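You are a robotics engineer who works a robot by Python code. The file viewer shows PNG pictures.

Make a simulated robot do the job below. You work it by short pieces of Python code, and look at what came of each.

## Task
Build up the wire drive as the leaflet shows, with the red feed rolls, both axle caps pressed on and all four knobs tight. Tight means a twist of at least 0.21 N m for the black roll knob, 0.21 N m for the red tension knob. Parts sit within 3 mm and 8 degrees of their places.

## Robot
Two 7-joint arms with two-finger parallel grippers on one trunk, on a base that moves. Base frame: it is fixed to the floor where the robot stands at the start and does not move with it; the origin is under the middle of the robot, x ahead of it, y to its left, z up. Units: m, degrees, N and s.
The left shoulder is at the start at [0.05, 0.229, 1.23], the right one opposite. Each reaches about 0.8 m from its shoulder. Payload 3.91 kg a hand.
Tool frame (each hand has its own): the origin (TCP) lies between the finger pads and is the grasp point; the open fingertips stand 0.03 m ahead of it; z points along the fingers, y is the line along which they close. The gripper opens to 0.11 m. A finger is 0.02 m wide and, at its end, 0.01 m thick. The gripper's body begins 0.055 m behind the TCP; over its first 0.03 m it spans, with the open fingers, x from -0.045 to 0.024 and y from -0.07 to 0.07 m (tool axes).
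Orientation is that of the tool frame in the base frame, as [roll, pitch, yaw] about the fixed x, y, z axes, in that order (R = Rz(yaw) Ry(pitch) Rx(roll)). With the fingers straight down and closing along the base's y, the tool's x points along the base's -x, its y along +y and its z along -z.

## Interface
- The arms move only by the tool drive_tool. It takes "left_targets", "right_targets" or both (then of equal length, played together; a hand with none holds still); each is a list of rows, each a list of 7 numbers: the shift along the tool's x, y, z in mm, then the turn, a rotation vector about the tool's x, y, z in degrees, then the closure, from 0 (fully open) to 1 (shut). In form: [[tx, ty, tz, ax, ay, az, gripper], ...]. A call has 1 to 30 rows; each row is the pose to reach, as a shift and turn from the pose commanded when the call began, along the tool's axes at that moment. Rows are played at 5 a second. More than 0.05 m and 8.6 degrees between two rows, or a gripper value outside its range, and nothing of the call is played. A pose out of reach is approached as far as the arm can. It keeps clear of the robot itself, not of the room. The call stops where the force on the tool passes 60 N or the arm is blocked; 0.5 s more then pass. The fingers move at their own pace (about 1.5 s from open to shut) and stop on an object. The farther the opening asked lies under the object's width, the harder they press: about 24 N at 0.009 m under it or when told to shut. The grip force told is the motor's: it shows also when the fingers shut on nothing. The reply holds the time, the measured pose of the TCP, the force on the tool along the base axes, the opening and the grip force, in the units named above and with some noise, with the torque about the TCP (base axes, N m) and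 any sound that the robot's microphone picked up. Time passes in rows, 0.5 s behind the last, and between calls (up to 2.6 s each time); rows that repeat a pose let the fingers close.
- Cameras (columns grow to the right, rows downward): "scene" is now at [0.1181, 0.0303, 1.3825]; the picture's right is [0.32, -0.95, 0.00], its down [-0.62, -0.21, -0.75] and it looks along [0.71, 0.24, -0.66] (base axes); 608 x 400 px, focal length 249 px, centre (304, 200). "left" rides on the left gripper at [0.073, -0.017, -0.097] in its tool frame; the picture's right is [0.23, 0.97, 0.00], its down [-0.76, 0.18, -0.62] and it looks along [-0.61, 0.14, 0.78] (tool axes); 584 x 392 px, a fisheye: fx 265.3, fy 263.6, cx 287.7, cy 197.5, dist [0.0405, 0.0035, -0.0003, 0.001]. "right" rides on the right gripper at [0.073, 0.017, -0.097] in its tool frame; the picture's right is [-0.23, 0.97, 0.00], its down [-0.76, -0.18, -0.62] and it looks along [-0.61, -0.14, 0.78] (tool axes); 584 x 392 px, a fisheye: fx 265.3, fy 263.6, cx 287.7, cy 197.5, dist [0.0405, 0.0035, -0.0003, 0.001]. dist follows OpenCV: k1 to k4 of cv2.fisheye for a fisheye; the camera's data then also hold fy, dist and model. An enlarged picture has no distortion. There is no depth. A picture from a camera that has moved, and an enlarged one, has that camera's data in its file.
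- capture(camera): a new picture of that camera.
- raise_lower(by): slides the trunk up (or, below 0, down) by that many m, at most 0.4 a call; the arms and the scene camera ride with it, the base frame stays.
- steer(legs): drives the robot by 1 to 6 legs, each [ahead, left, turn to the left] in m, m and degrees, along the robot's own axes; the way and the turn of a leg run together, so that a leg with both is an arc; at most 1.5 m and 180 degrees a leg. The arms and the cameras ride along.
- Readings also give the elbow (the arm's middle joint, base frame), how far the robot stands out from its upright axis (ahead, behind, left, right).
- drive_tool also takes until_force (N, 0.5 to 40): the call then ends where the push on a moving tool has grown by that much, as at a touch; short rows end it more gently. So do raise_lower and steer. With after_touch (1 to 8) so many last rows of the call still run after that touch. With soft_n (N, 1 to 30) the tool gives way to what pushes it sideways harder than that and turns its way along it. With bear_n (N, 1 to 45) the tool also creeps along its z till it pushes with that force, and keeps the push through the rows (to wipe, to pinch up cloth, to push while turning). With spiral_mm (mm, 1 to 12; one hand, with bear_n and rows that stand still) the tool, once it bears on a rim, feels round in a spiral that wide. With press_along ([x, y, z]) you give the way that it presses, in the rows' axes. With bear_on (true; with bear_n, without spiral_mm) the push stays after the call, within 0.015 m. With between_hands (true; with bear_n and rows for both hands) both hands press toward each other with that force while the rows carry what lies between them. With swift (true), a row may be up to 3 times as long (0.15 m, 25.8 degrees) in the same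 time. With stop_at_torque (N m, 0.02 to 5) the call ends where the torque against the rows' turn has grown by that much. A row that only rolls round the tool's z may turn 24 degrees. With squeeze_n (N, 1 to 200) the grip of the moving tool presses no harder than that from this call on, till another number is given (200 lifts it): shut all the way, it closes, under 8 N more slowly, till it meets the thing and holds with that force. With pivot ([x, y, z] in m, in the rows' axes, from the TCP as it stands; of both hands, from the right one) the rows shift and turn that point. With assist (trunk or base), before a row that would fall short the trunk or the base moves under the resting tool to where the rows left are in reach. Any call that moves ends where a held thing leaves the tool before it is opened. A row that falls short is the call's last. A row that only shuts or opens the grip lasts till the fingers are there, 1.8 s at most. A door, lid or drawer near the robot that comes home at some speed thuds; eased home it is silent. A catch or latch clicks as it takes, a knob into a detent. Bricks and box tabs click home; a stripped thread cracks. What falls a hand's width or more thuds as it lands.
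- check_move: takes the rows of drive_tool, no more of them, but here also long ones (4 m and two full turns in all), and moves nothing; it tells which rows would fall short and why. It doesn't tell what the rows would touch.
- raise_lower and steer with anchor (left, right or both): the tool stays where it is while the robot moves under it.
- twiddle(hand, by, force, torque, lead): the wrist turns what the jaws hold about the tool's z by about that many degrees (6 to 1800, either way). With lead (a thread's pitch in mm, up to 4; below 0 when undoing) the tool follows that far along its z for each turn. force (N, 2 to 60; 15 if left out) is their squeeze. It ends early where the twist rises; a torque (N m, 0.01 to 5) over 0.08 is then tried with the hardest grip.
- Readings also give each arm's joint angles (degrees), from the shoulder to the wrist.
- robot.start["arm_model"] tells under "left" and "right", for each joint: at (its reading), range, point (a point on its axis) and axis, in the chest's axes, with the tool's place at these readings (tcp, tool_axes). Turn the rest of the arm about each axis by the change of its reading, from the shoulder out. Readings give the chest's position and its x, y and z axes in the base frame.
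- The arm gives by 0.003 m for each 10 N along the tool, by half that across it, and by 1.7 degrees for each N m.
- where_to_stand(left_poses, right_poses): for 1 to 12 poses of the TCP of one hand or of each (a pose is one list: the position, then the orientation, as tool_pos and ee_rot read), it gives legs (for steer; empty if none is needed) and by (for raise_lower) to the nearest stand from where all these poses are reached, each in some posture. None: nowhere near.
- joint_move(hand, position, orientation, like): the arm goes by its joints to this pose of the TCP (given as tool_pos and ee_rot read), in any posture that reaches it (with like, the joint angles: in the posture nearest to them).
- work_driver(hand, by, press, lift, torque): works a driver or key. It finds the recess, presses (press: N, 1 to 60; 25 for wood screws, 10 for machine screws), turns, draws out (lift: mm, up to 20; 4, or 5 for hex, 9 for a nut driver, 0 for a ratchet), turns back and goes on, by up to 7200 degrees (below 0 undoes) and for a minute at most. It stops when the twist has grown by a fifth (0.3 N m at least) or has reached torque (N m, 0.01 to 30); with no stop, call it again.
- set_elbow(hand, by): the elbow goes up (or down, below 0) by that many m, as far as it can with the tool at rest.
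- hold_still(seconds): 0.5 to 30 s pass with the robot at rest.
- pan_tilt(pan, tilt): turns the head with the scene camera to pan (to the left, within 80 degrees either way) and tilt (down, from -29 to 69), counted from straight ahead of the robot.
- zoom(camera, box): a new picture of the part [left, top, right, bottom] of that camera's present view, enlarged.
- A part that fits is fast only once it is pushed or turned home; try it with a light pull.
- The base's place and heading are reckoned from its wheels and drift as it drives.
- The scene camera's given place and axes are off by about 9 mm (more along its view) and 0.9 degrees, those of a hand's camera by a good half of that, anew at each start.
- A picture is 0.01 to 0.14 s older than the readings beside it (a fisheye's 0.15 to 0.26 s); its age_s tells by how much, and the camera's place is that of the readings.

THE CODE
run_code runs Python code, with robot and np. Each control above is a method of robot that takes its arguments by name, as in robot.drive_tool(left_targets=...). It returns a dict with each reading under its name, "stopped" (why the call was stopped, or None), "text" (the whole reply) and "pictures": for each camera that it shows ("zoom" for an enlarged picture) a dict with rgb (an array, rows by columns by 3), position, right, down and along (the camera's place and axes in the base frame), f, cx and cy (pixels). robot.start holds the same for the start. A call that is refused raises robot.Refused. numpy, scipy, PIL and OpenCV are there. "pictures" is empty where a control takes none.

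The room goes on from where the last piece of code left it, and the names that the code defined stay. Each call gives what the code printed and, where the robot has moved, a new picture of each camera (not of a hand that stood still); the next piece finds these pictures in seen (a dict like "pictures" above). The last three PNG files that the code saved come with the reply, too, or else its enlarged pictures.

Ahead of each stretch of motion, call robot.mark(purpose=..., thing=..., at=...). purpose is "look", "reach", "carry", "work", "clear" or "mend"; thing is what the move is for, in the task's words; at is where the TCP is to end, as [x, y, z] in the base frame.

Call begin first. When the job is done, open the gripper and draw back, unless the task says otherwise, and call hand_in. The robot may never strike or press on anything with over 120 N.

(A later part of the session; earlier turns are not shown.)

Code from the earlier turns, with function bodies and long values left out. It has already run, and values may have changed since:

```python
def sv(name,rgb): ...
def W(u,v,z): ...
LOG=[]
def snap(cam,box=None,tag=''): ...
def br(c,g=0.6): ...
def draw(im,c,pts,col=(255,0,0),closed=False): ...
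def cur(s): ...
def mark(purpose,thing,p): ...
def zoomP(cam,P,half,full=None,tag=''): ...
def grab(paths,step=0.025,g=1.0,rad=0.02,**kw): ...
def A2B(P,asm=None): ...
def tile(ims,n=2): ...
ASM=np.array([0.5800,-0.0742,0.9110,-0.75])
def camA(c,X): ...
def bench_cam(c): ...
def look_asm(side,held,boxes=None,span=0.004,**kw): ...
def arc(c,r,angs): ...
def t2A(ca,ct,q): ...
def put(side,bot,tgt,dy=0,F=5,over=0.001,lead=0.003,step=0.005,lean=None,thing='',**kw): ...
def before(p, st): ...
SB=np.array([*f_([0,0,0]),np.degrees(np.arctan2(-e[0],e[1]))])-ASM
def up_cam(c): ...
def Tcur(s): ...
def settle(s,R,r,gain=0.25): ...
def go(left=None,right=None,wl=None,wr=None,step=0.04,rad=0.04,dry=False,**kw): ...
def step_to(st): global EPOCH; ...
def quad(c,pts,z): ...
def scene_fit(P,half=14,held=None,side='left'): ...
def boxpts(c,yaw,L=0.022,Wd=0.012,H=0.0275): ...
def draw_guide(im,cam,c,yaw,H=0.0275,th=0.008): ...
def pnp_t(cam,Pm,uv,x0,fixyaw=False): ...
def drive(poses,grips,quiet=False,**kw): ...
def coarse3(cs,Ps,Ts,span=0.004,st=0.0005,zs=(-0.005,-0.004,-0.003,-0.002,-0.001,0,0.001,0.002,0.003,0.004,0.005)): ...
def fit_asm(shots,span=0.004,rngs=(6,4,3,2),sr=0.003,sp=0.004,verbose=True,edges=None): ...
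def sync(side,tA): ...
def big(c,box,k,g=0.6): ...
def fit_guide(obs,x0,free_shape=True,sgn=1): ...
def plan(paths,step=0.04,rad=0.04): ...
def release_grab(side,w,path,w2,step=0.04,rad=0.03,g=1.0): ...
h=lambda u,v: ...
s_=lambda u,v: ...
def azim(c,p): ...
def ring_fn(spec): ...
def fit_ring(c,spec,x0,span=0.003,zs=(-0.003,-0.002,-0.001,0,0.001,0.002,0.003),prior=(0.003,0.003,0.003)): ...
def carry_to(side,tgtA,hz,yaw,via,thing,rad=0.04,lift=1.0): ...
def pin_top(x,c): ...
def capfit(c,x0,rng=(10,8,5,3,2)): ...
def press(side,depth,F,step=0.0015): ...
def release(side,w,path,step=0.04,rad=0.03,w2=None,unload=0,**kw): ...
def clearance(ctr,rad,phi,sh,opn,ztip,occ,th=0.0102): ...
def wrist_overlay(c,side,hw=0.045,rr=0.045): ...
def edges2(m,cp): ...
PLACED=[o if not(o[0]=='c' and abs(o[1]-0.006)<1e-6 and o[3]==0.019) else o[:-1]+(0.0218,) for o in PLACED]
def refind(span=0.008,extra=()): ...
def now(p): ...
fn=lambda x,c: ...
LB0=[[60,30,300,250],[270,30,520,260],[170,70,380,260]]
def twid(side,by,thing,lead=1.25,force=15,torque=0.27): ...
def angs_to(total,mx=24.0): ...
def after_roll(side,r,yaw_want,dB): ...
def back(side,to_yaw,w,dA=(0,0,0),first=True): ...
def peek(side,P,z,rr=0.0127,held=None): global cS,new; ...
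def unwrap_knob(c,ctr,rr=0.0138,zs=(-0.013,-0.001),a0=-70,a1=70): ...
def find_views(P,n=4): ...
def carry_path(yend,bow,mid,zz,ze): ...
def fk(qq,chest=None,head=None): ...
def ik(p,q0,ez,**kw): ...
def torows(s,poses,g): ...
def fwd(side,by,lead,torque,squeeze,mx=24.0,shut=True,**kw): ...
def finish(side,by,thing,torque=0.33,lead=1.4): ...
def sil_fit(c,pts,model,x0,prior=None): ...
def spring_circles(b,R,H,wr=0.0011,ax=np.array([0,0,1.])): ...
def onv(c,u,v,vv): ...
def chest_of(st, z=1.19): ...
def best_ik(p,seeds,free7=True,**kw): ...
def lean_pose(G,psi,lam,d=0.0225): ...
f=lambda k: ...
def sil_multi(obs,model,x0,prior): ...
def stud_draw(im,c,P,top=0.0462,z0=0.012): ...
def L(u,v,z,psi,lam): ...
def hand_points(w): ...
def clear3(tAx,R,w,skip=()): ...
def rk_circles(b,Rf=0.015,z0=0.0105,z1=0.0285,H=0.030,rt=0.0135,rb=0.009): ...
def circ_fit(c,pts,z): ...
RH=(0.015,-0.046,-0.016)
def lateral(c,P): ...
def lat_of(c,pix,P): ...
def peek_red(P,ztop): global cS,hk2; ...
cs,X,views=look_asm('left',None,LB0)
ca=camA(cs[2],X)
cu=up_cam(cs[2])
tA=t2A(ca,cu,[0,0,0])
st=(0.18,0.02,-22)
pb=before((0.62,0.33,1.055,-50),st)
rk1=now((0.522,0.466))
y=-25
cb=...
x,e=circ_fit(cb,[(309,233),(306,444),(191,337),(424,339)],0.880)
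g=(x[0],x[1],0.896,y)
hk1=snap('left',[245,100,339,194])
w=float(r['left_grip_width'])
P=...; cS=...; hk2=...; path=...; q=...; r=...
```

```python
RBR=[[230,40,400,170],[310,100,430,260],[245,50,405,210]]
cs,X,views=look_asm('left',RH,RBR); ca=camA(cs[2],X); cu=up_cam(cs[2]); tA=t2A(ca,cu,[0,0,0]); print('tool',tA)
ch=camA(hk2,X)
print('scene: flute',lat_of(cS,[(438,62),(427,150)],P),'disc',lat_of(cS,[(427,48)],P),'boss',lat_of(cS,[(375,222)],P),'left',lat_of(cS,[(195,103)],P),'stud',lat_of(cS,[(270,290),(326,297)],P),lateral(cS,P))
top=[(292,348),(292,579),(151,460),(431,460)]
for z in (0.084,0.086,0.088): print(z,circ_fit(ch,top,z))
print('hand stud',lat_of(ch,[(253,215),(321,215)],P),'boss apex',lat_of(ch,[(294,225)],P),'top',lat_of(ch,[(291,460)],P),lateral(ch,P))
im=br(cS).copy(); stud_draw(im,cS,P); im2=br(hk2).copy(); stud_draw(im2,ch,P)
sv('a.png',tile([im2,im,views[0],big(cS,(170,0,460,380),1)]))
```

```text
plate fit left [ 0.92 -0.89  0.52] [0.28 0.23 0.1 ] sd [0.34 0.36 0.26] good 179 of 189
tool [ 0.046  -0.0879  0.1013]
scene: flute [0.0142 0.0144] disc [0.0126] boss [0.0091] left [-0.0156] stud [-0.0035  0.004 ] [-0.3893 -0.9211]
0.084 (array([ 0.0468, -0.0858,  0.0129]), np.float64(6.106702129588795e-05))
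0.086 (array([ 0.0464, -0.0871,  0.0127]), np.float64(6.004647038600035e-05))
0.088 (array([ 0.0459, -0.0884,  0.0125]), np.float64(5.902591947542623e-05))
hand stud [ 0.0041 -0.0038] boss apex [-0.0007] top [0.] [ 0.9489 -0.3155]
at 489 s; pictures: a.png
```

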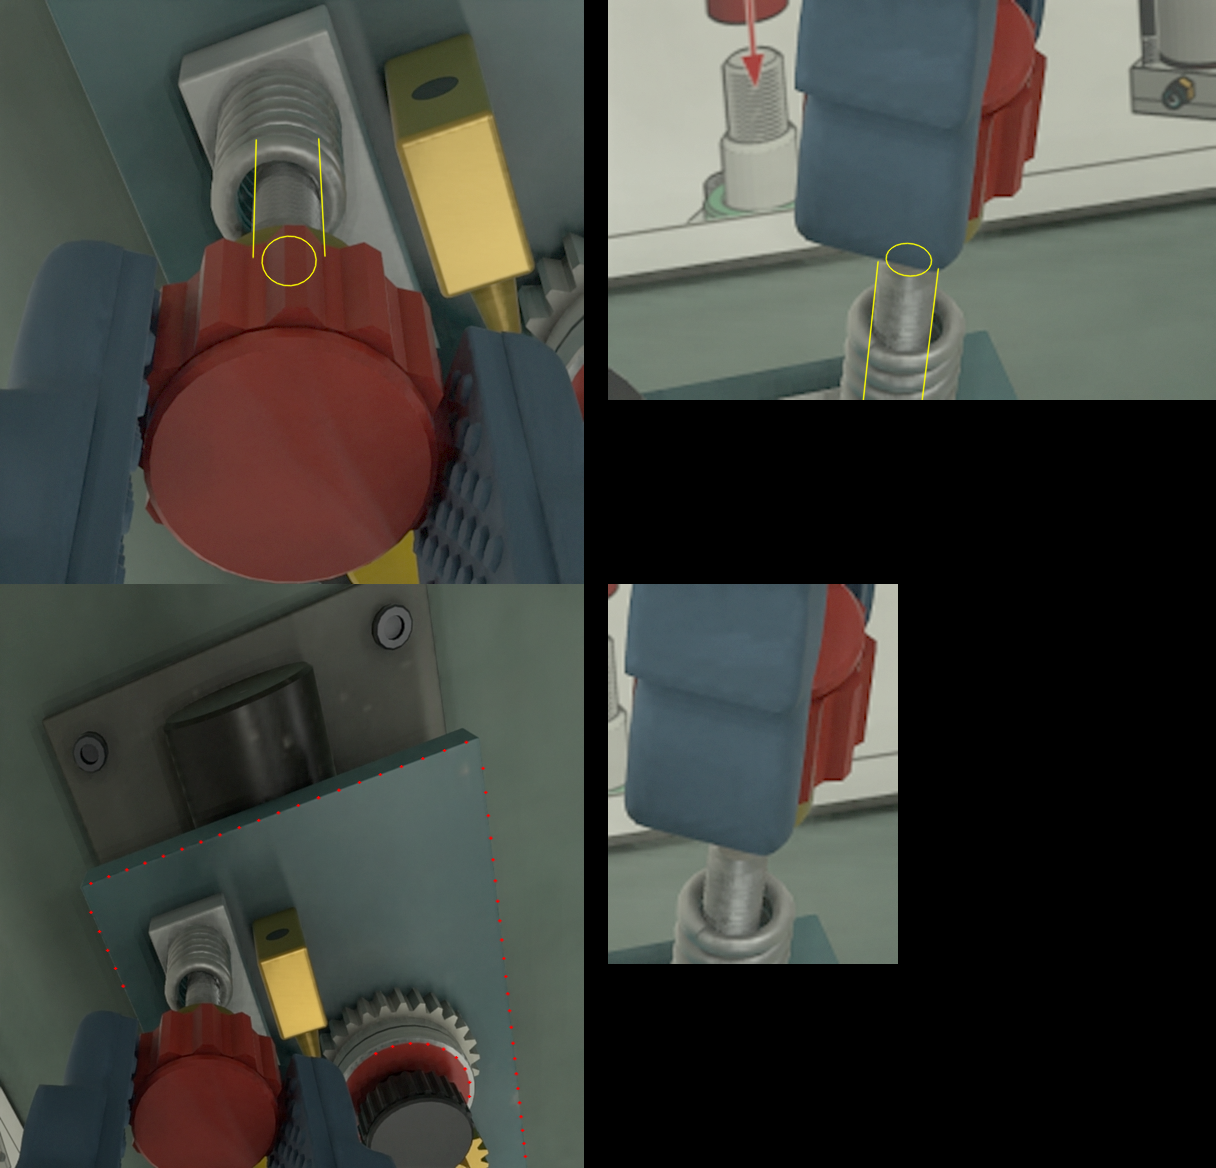

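```python
sync('left',tA)
r=put('left',np.array([0.046,-0.0874,0.0558]),np.array([0.046,-0.088,0.038]),dy=0,F=4,over=0.001,lead=0.004,step=0.0025,thing='red tension knob')
cs,X,views=look_asm('left',RH,RBR); ca=camA(cs[2],X); cu=up_cam(cs[2]); tA=t2A(ca,cu,[0,0,0]); print('tool',tA,'bottom',tA[2]-0.0455)
peek_red(P,0.0699)
```

```text
t 491.8 stopped stopped in row 8 (left hand): the force on the tool changed by as much as was asked; the commanded pose now lies on the row's line, as far along as the tool got base [0.1719, 0.0587, -8.2] chest 1.1839
  left [ 0.6165 -0.164   0.9954 55.9563  0.0295  0.0102] F [-0.0425 -1.0189  0.6   ] T [0.06, 0.02, -0.02] w 0.0285 23.6 q [85, 12, -84, 84, 85, -95, 149] elb [0.61 0.14 1.16]
  >> left joints allow a turn about the tool's z of: [320.0, -20.0]
  >> stopped in row 8 (left hand): the force on the tool changed by as much as was asked; the commanded pose now lies on the row's line, as far along as the tool got
  down 17.9 mm; the seat is at 17.8
plate fit left [1.49 0.3  0.43] [0.15 0.28 0.05] sd [0.33 0.41 0.27] good 160 of 168
tool [ 0.046  -0.0886  0.0839] bottom 0.03841388012019918
plate fit scene [-2.89 -0.79 -0.82] [-0.   -0.48  0.18] sd [0.53 0.79 0.53] good 153 of 160
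at 492 s; pictures: scene, left, a.png
```

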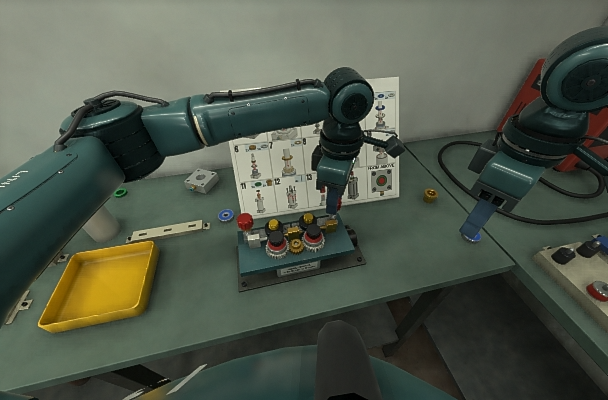

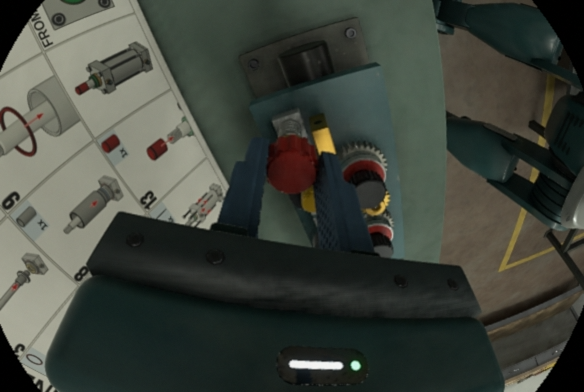

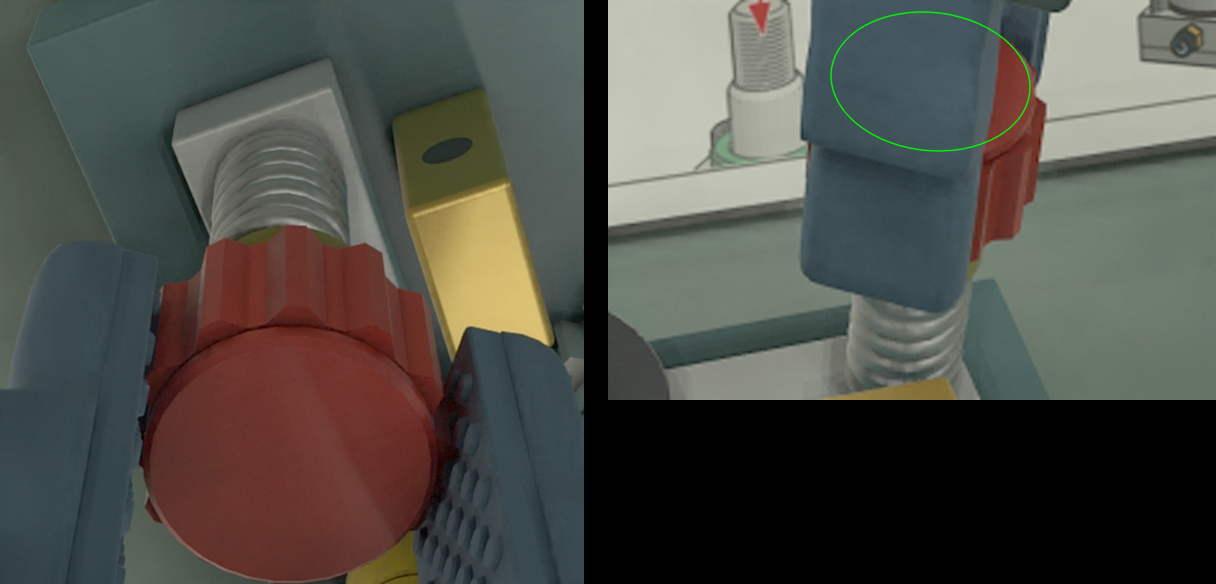

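```python
sync('left',tA); TURNED=[]
txt=robot.check_move(left_targets=[[0,0,0,0,0,float(a),1.0] for a in angs_to(308)])['text']; print(txt)
if txt=='every row is in reach':
    mark("work","red tension knob",cur('left')-np.array([0,0,0.005,0,0,0]))
    r=fwd('left',cur('left')[3]+252,1.4,0.12,12,shut=False)
    if not r['stopped']:
        r=back('left',63,0.037)
        r=fwd('left',315,1.4,0.12,12)
    peek_red(P,0.0667)
```

```text
every row is in reach
t 495.0 stopped None base [0.172, 0.0587, -8.2] chest 1.1832
  left [   0.6174   -0.1634    0.9947 -252.       -0.        0.    ] F [ 3.1612 -1.3882 -1.    ] T [-0.02, 0.03, 0.02] w 0.029 12.3 q [87, 12, -85, 84, 86, -94, -158] elb [0.61 0.14 1.17]
  >> left joints allow a turn about the tool's z of: [10.0, -330.0]
  turned 308.0 raw [ 0.6166 -0.1639  0.9946]
t 498.9 stopped None base [0.172, 0.0587, -8.2] chest 1.179
  left [ 0.6174 -0.1634  0.9947 63.     -0.      0.    ] F [-0.102   0.8483  0.    ] T [-0.01, 0.02, -0.02] w 0.0367 0.1 q [86, 12, -84, 84, 86, -95, 156] elb [0.62 0.14 1.16]
  >> left joints allow a turn about the tool's z of: [320.0, -10.0]
t 502.9 stopped None base [0.1719, 0.0587, -8.2] chest 1.1848
  left [   0.6174   -0.1634    0.9935 -252.       -0.        0.    ] F [-0.0947 -0.3886  0.2   ] T [0.02, 0.04, 0.0] w 0.0291 11.1 q [87, 12, -86, 84, 86, -93, -159] elb [0.61 0.14 1.17]
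  >> left joints allow a turn about the tool's z of: [10.0, -330.0]
  turned 315.0 raw [ 0.6171 -0.1638  0.9935]
plate fit scene [-3.13 -0.65 -0.88] [-0.01 -0.51  0.16] sd [0.48 0.84 0.5 ] good 153 of 160
at 503 s; pictures: scene, left, a.png
```

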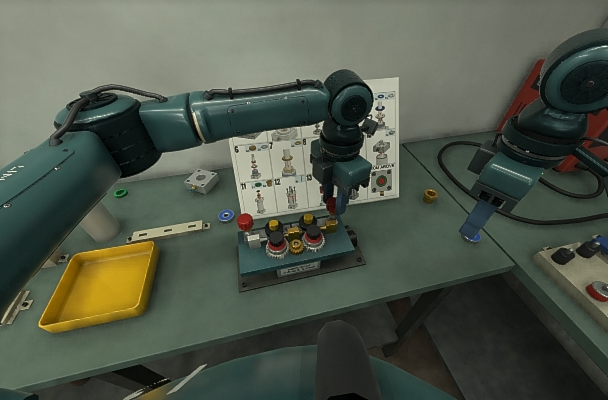

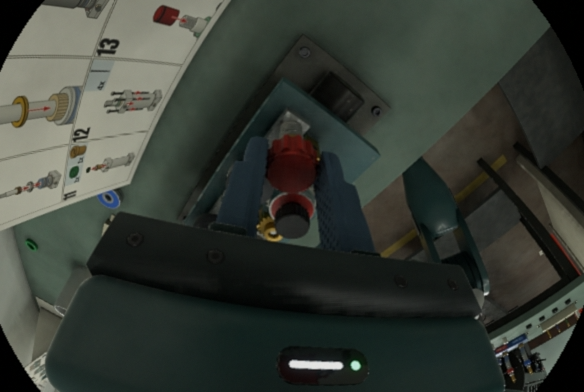

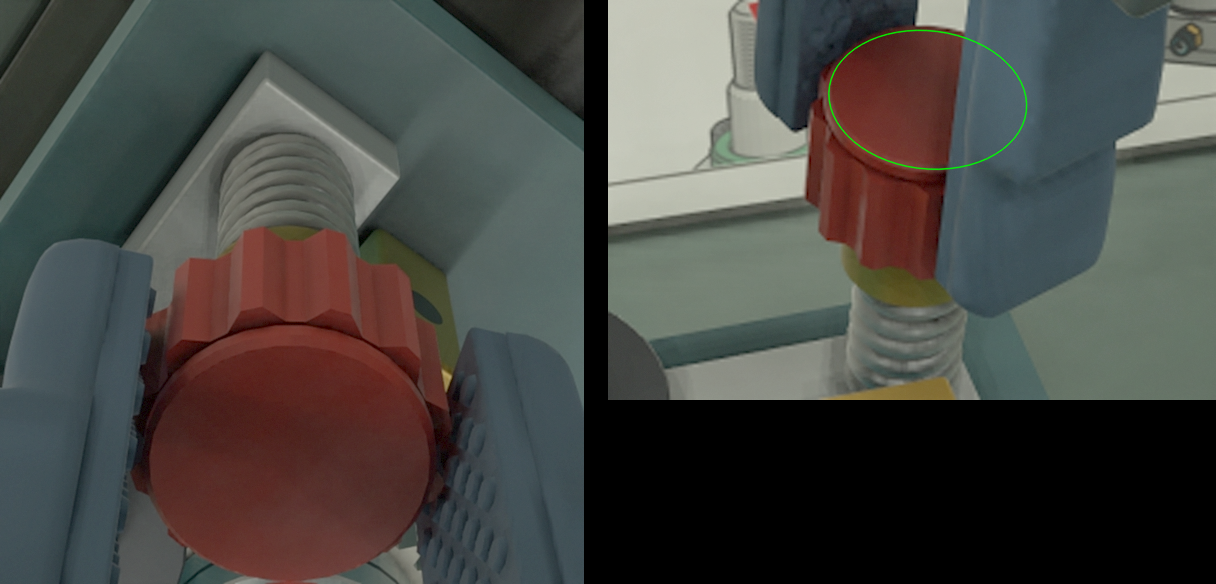

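```python
for k in range(2):
    r=back('left',63,0.037)
    r=fwd('left',315,1.4,0.12,12)
    if r['stopped']: break
if not r['stopped']:
    r=back('left',63,0.037)
    r=fwd('left',275,1.4,0.2,200,mx=10)
peek_red(P,0.0645); print(sum(TURNED))
```

```text
t 506.8 stopped None base [0.1719, 0.0587, -8.2] chest 1.1876
  left [ 0.6174 -0.1634  0.9935 63.     -0.      0.    ] F [-0.4645  0.6279  0.    ] T [0.0, -0.02, -0.01] w 0.0372 0.0 q [79, 11, -75, 83, 77, -101, 155] elb [0.61 0.13 1.13]
  >> left joints allow a turn about the tool's z of: [320.0, -20.0]
t 511.0 stopped None base [0.1719, 0.0587, -8.2] chest 1.1839
  left [   0.6174   -0.1634    0.9923 -252.       -0.        0.    ] F [-1.642  -1.2466  0.9   ] T [-0.08, 0.03, 0.01] w 0.0291 11.2 q [87, 12, -86, 83, 87, -93, -159] elb [0.61 0.14 1.17]
  >> left joints allow a turn about the tool's z of: [10.0, -330.0]
  turned 315.0 raw [ 0.6182 -0.163   0.9927]
t 514.8 stopped None base [0.1719, 0.0587, -8.2] chest 1.1838
  left [ 0.6174 -0.1634  0.9923 63.     -0.      0.    ] F [-0.0498  0.218   0.5   ] T [-0.03, -0.06, 0.03] w 0.0368 0.0 q [80, 11, -77, 83, 79, -100, 156] elb [0.61 0.13 1.13]
  >> left joints allow a turn about the tool's z of: [320.0, -20.0]
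t 519.1 stopped None base [0.1719, 0.0587, -8.2] chest 1.1806
  left [   0.6174   -0.1634    0.991  -252.       -0.        0.    ] F [ 2.9644 -0.9285 -0.3   ] T [0.01, 0.0, 0.04] w 0.0281 10.2 q [87, 12, -86, 84, 87, -93, -159] elb [0.61 0.14 1.17]
  >> left joints allow a turn about the tool's z of: [10.0, -330.0]
  turned 315.0 raw [ 0.616  -0.1633  0.9908]
t 523.0 stopped None base [0.1719, 0.0587, -8.2] chest 1.1849
  left [ 0.6174 -0.1634  0.991  63.     -0.      0.    ] F [ 0.1943 -0.0474  0.5   ] T [-0.01, 0.03, -0.02] w 0.0372 0.1 q [79, 11, -76, 83, 78, -100, 156] elb [0.61 0.13 1.13]
  >> left joints allow a turn about the tool's z of: [320.0, -20.0]
t 530.3 stopped stopped in row 23 (left hand): the torque grew by the amount asked; the commanded pose is now the measured one base [0.1719, 0.0586, -8.2] chest 1.1814
  left [   0.6174   -0.1634    0.9903 -139.4      -0.        0.    ] F [-0.3224  1.2108  0.3   ] T [0.0, 0.02, -0.1] w 0.0282 24.1 q [85, 12, -84, 84, 85, -94, -46] elb [0.61 0.14 1.16]
  >> left joints allow a turn about the tool's z of: [120.0, -220.0]
  >> stopped in row 23 (left hand): the torque grew by the amount asked; the commanded pose is now the measured one
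  turned 202.4 raw [ 0.616  -0.1623  0.9905]
plate fit scene [-2.74 -0.9  -0.67] [ 0.01 -0.46  0.18] sd [0.54 0.74 0.54] good 155 of 158
1455.356250008534
at 530 s; pictures: scene, left, a.png
```

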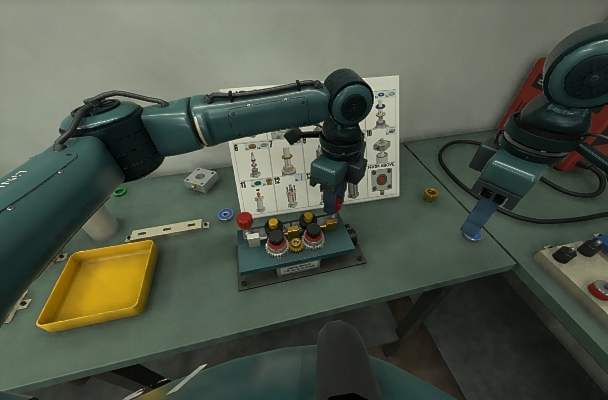

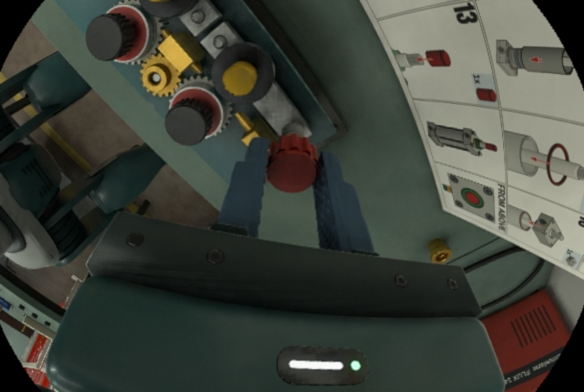

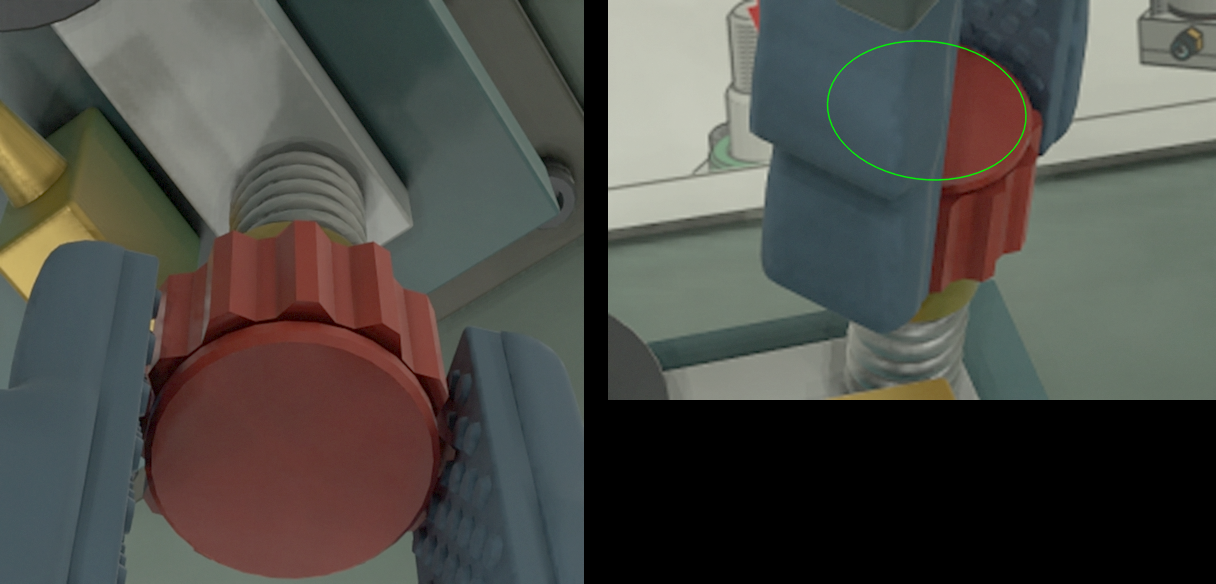

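```python
r=finish('left',75,'red tension knob')
PLACED.append(('c',0.046,-0.088,0.015,0.034,0.0645))
peek_red(P,0.0645)
```

```text
t 544.1 stopped the twist at the wrist rose to the torque asked for base [0.1719, 0.0587, -8.2] chest 1.1815
  left [   0.6162   -0.162     0.9904 -155.5999   -0.0498   -0.1324] F [0.  0.  0.4] T [-0.01, -0.01, 0.02] w 0.0437 0.0 q [84, 12, -82, 84, 83, -96, -62] elb [0.61 0.14 1.15]
  >> fingers rolled: 37.0
  >> strokes: 2
  >> stopped: the twist at the wrist rose to the torque asked for
yaw -139.39999999999998 -> -155.5999127334931
plate fit scene [-2.18 -0.84 -0.29] [ 0.02 -0.39  0.16] sd [0.69 0.74 0.64] good 149 of 154
at 544 s; pictures: scene, left, a.png
```

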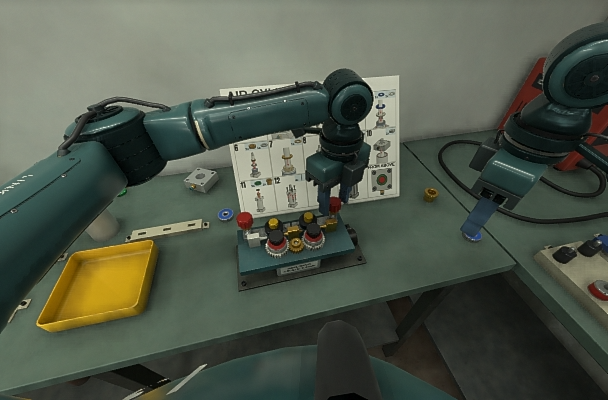

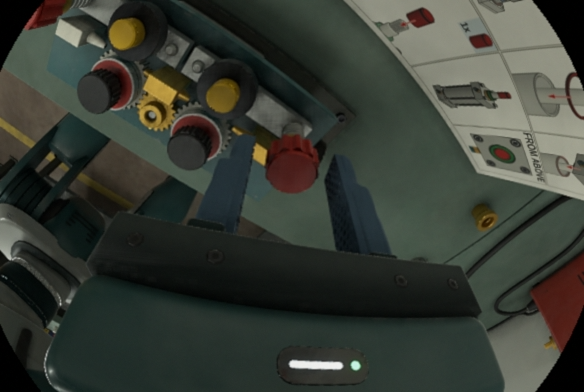

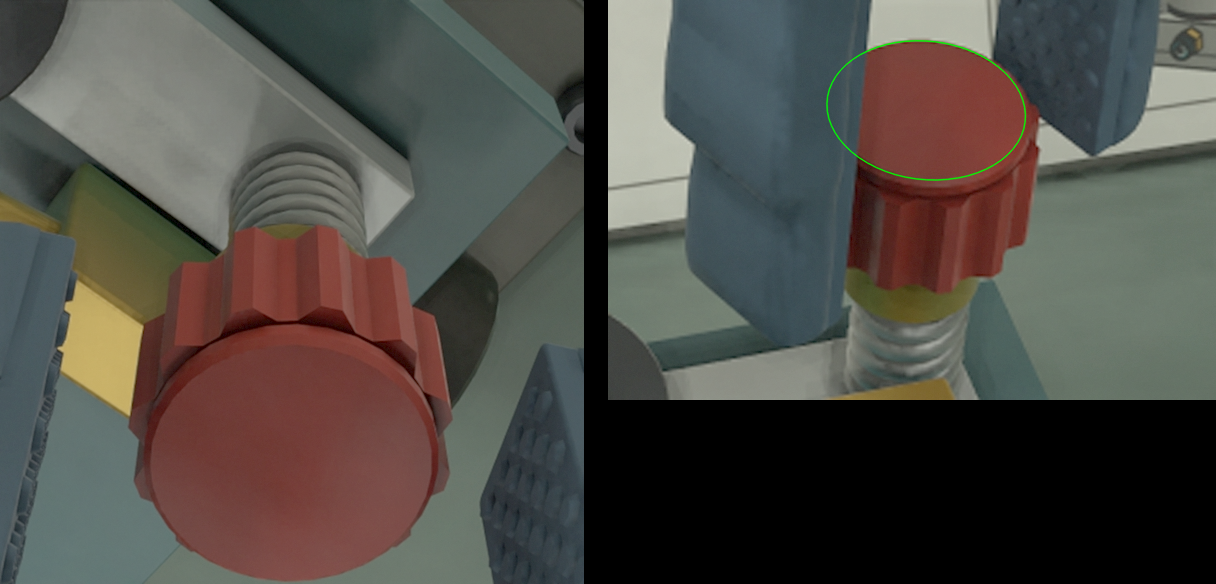

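```python
q=cur('left')
path=[(q[0],q[1],1.045,q[3]+3),(0.60,-0.03,1.08,-125),(0.60,0.24,1.08,-80)]
if go(left=path,wl=0.08,dry=True,step=0.045):
    mark("clear","wire drive",path[-1]); r=release('left',0.044,path,step=0.045,rad=0.04,w2=0.08)
    full=snap('scene'); a=zoomP('scene',W(*A2B([0.025,0,0.02])),44,full); b1=zoomP('scene',W(*A2B([0.03,0.055,0.025])),26,full); b2=zoomP('scene',W(*A2B([0.03,-0.055,0.025])),26,full)
    sv('a.png',tile([br(a,0.7),br(b1,0.7),br(b2,0.7)]))
    V=find_views(W(0.79,0.77,0.89))
    for v in V[:8]: print(v)
    sv('b.png',tile([np.rot90(br(LOG[v[1]],0.8),2) if v[2]!='scene' else br(LOG[v[1]],0.8) for v in V[:4]]))
```

```text
14 rows: every row is in reach
t 547.6 stopped None base [0.1719, 0.0587, -8.2] chest 1.1817
  left [  0.6      0.2402   1.0798 -79.95    -0.       0.    ] F [ 0.7038 -0.0686 -0.8   ] T [-0.02, -0.03, 0.02] w 0.0799 0.1 q [92, 89, -72, 128, 102, -105, -17] elb [0.45 0.49 1.19]
  >> left joints allow a turn about the tool's z of: [150.0, -180.0]
(np.float64(4590.026914467154), 35, 'left', 1, array([249., 244.]))
(np.float64(1936.2135015125834), 30, 'left', 1, array([137., 186.]))
(np.float64(1246.1163430829279), 238, 'left', 2, array([492., 160.]))
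(np.float64(1234.097757084118), 9, 'left', 0, array([ 52., 487.]))
(np.float64(1233.3506024407404), 332, 'left', 4, array([486., 183.]))
(np.float64(946.00279425501), 13, 'scene', 0, array([403.,  56.]))
(np.float64(774.0779020546959), 225, 'left', 2, array([362., 331.]))
(np.float64(735.134768686431), 376, 'left', 5, array([269., 338.]))
at 548 s; pictures: scene, left, a.png, b.png
```

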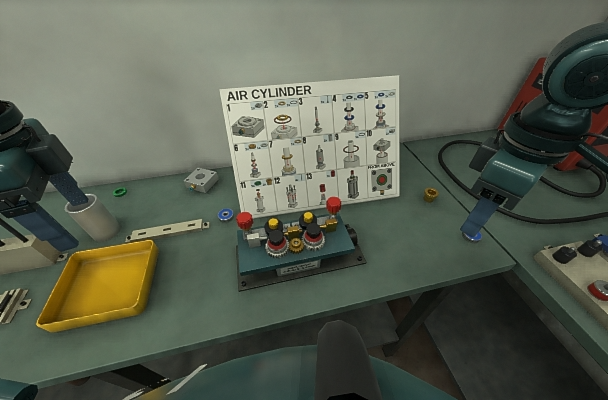

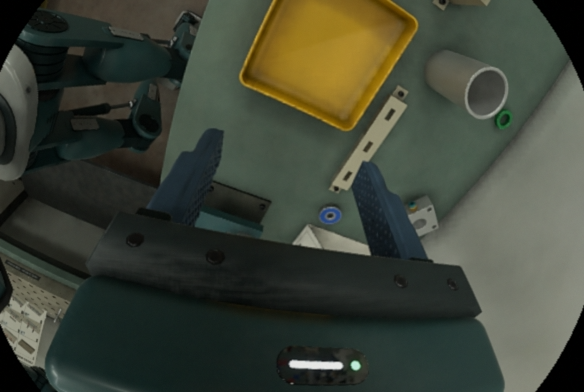

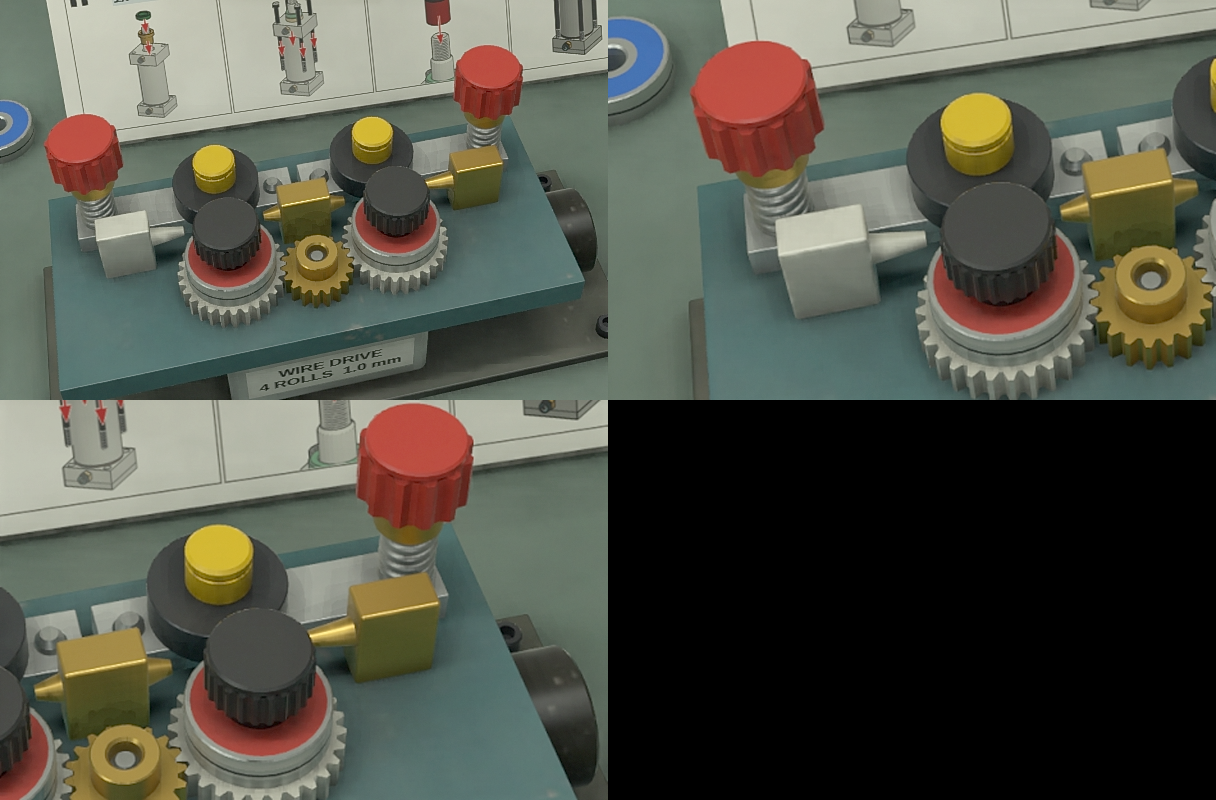

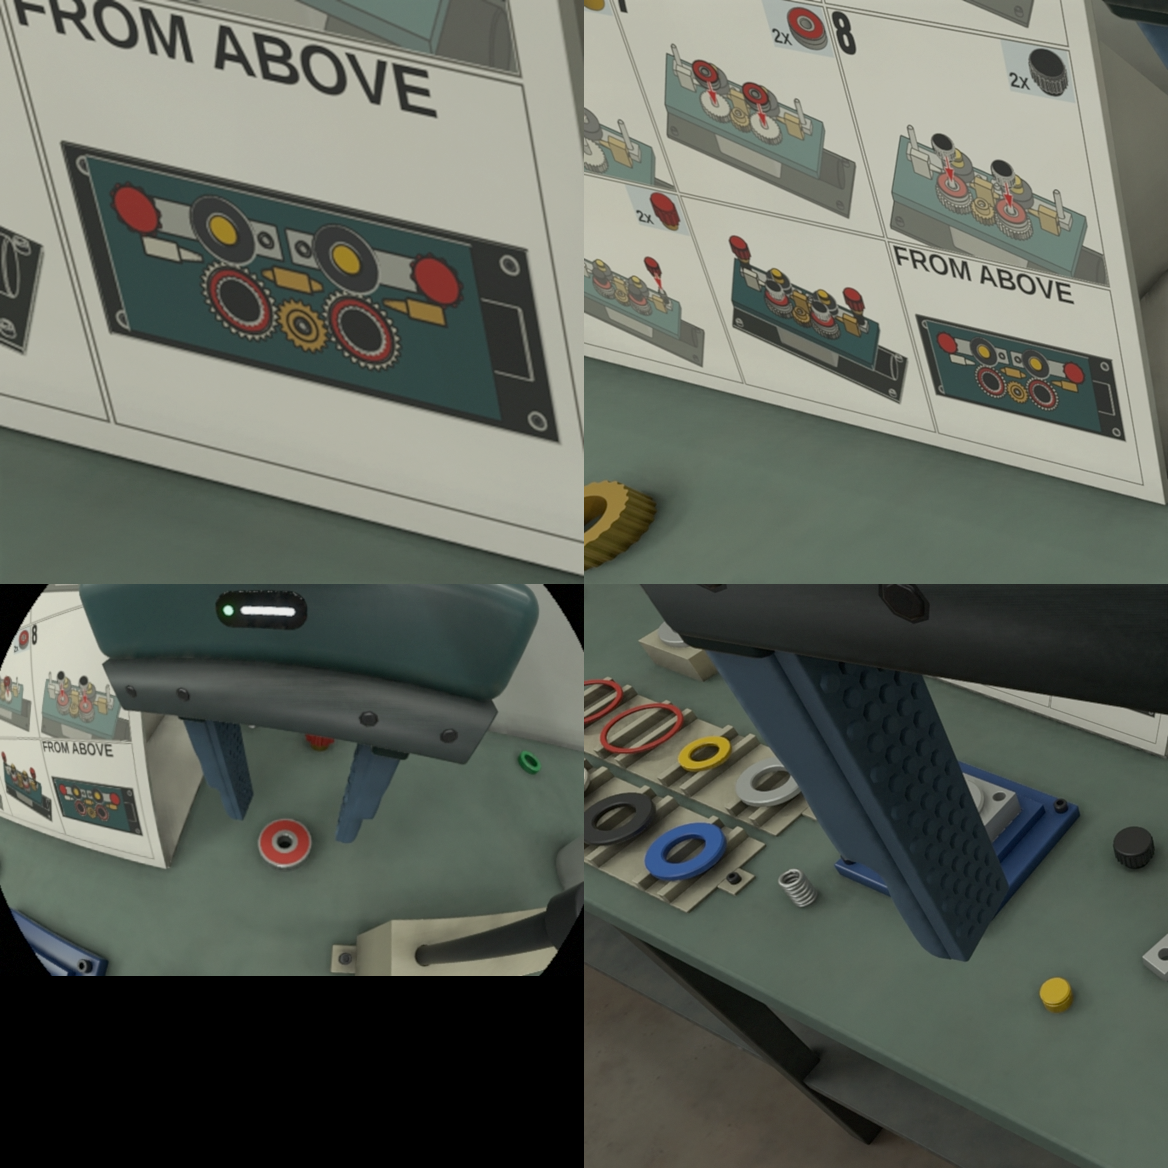

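```python
ims=[]
for b in (0.055,-0.055):
    c,vs=scene_fit([0.03,b,0.025],half=26,held=None); im=br(c,0.7).copy()
    for sg in (-1,1):
        for ctr,rr in (([0.046,sg*0.088,0.0645],0.0127),([0.006,sg*0.036,0.042],0.0125),([0.046,sg*0.036,0.0353],0.008),([0.046,sg*0.036,0.022],0.019),([0.006,sg*0.036,0.022],0.019)):
            draw(im,c,arc(ctr,rr,range(0,360,6))[0],(0,255,0),True)
    for bc in (-0.078,0,0.078): draw(im,c,[[0.026+sa*0.006,bc+sb*0.011,0.0275] for sa,sb in ((-1,-1),(-1,1),(1,1),(1,-1))],(0,255,255),True)
    ims.append(im)
sv('a.png',tile(ims))
sv('b.png',tile([np.rot90(br(LOG[i],0.8),2) for i in (31,32,33,34) if 'rgb' in LOG[i]]))
```

```text
plate fit scene [-1.57 -0.62  0.42] [ 0.   -0.29  0.12] sd [0.48 0.57 0.46] good 207 of 223
plate fit scene [-1.29 -0.09  0.55] [-0.09 -0.25  0.14] sd [0.51 0.56 0.46] good 222 of 233
at 548 s; pictures: a.png, b.png
```

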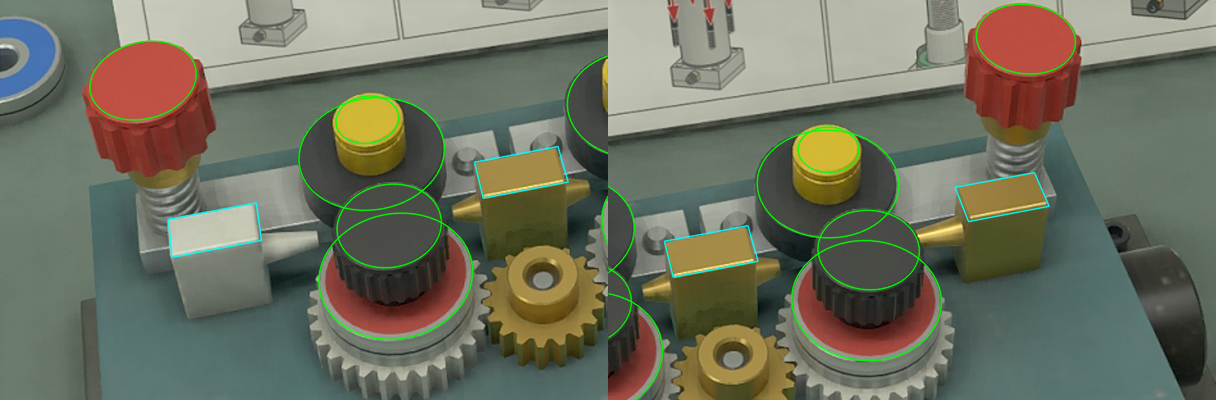

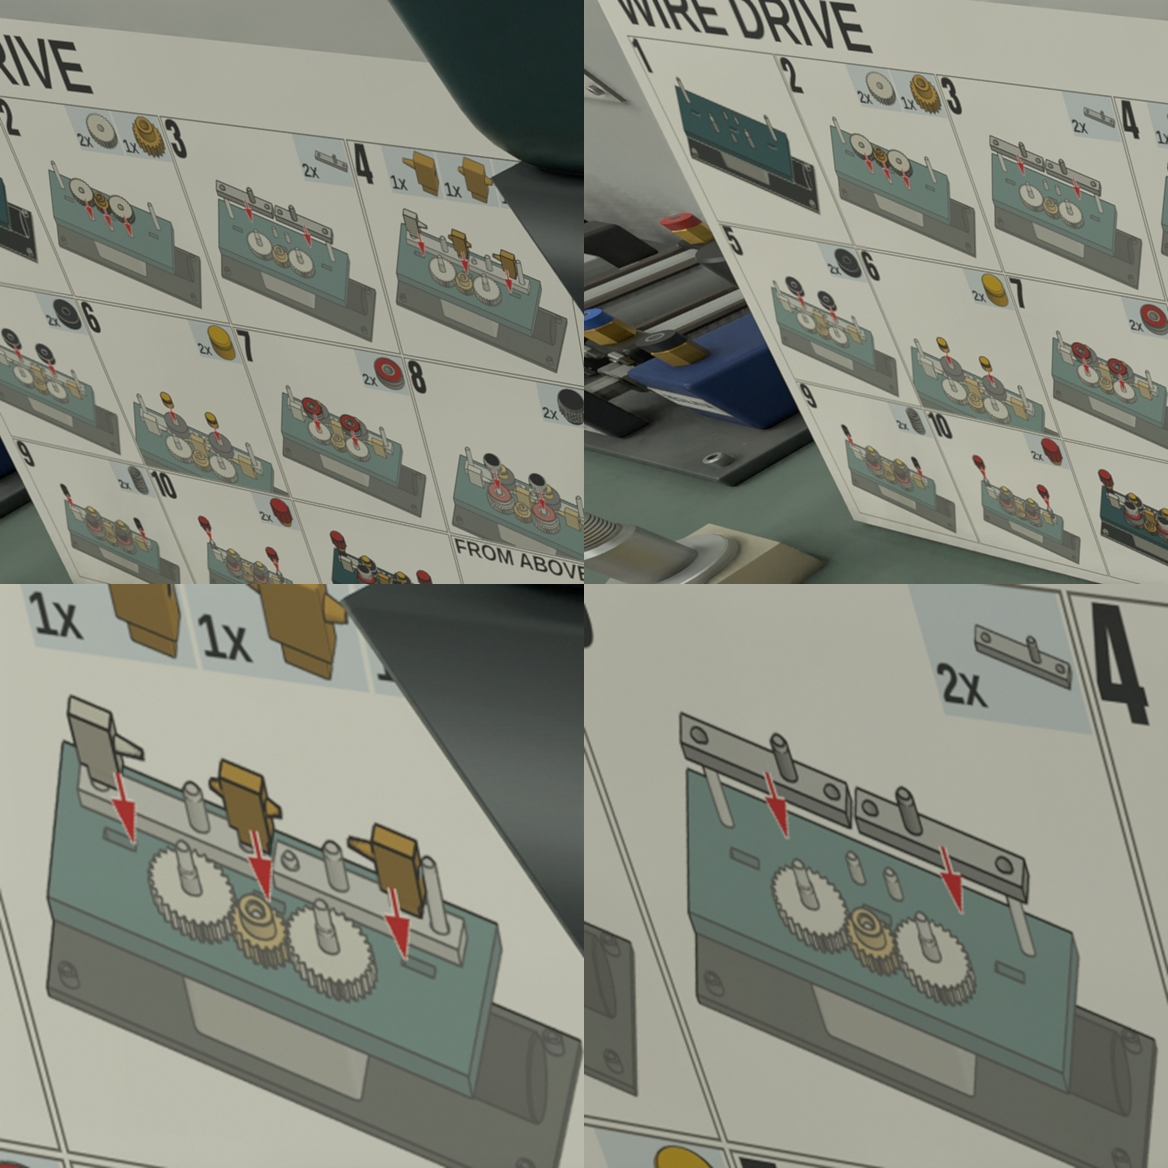

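Request:
hand_in()

```text
Handed in.
```

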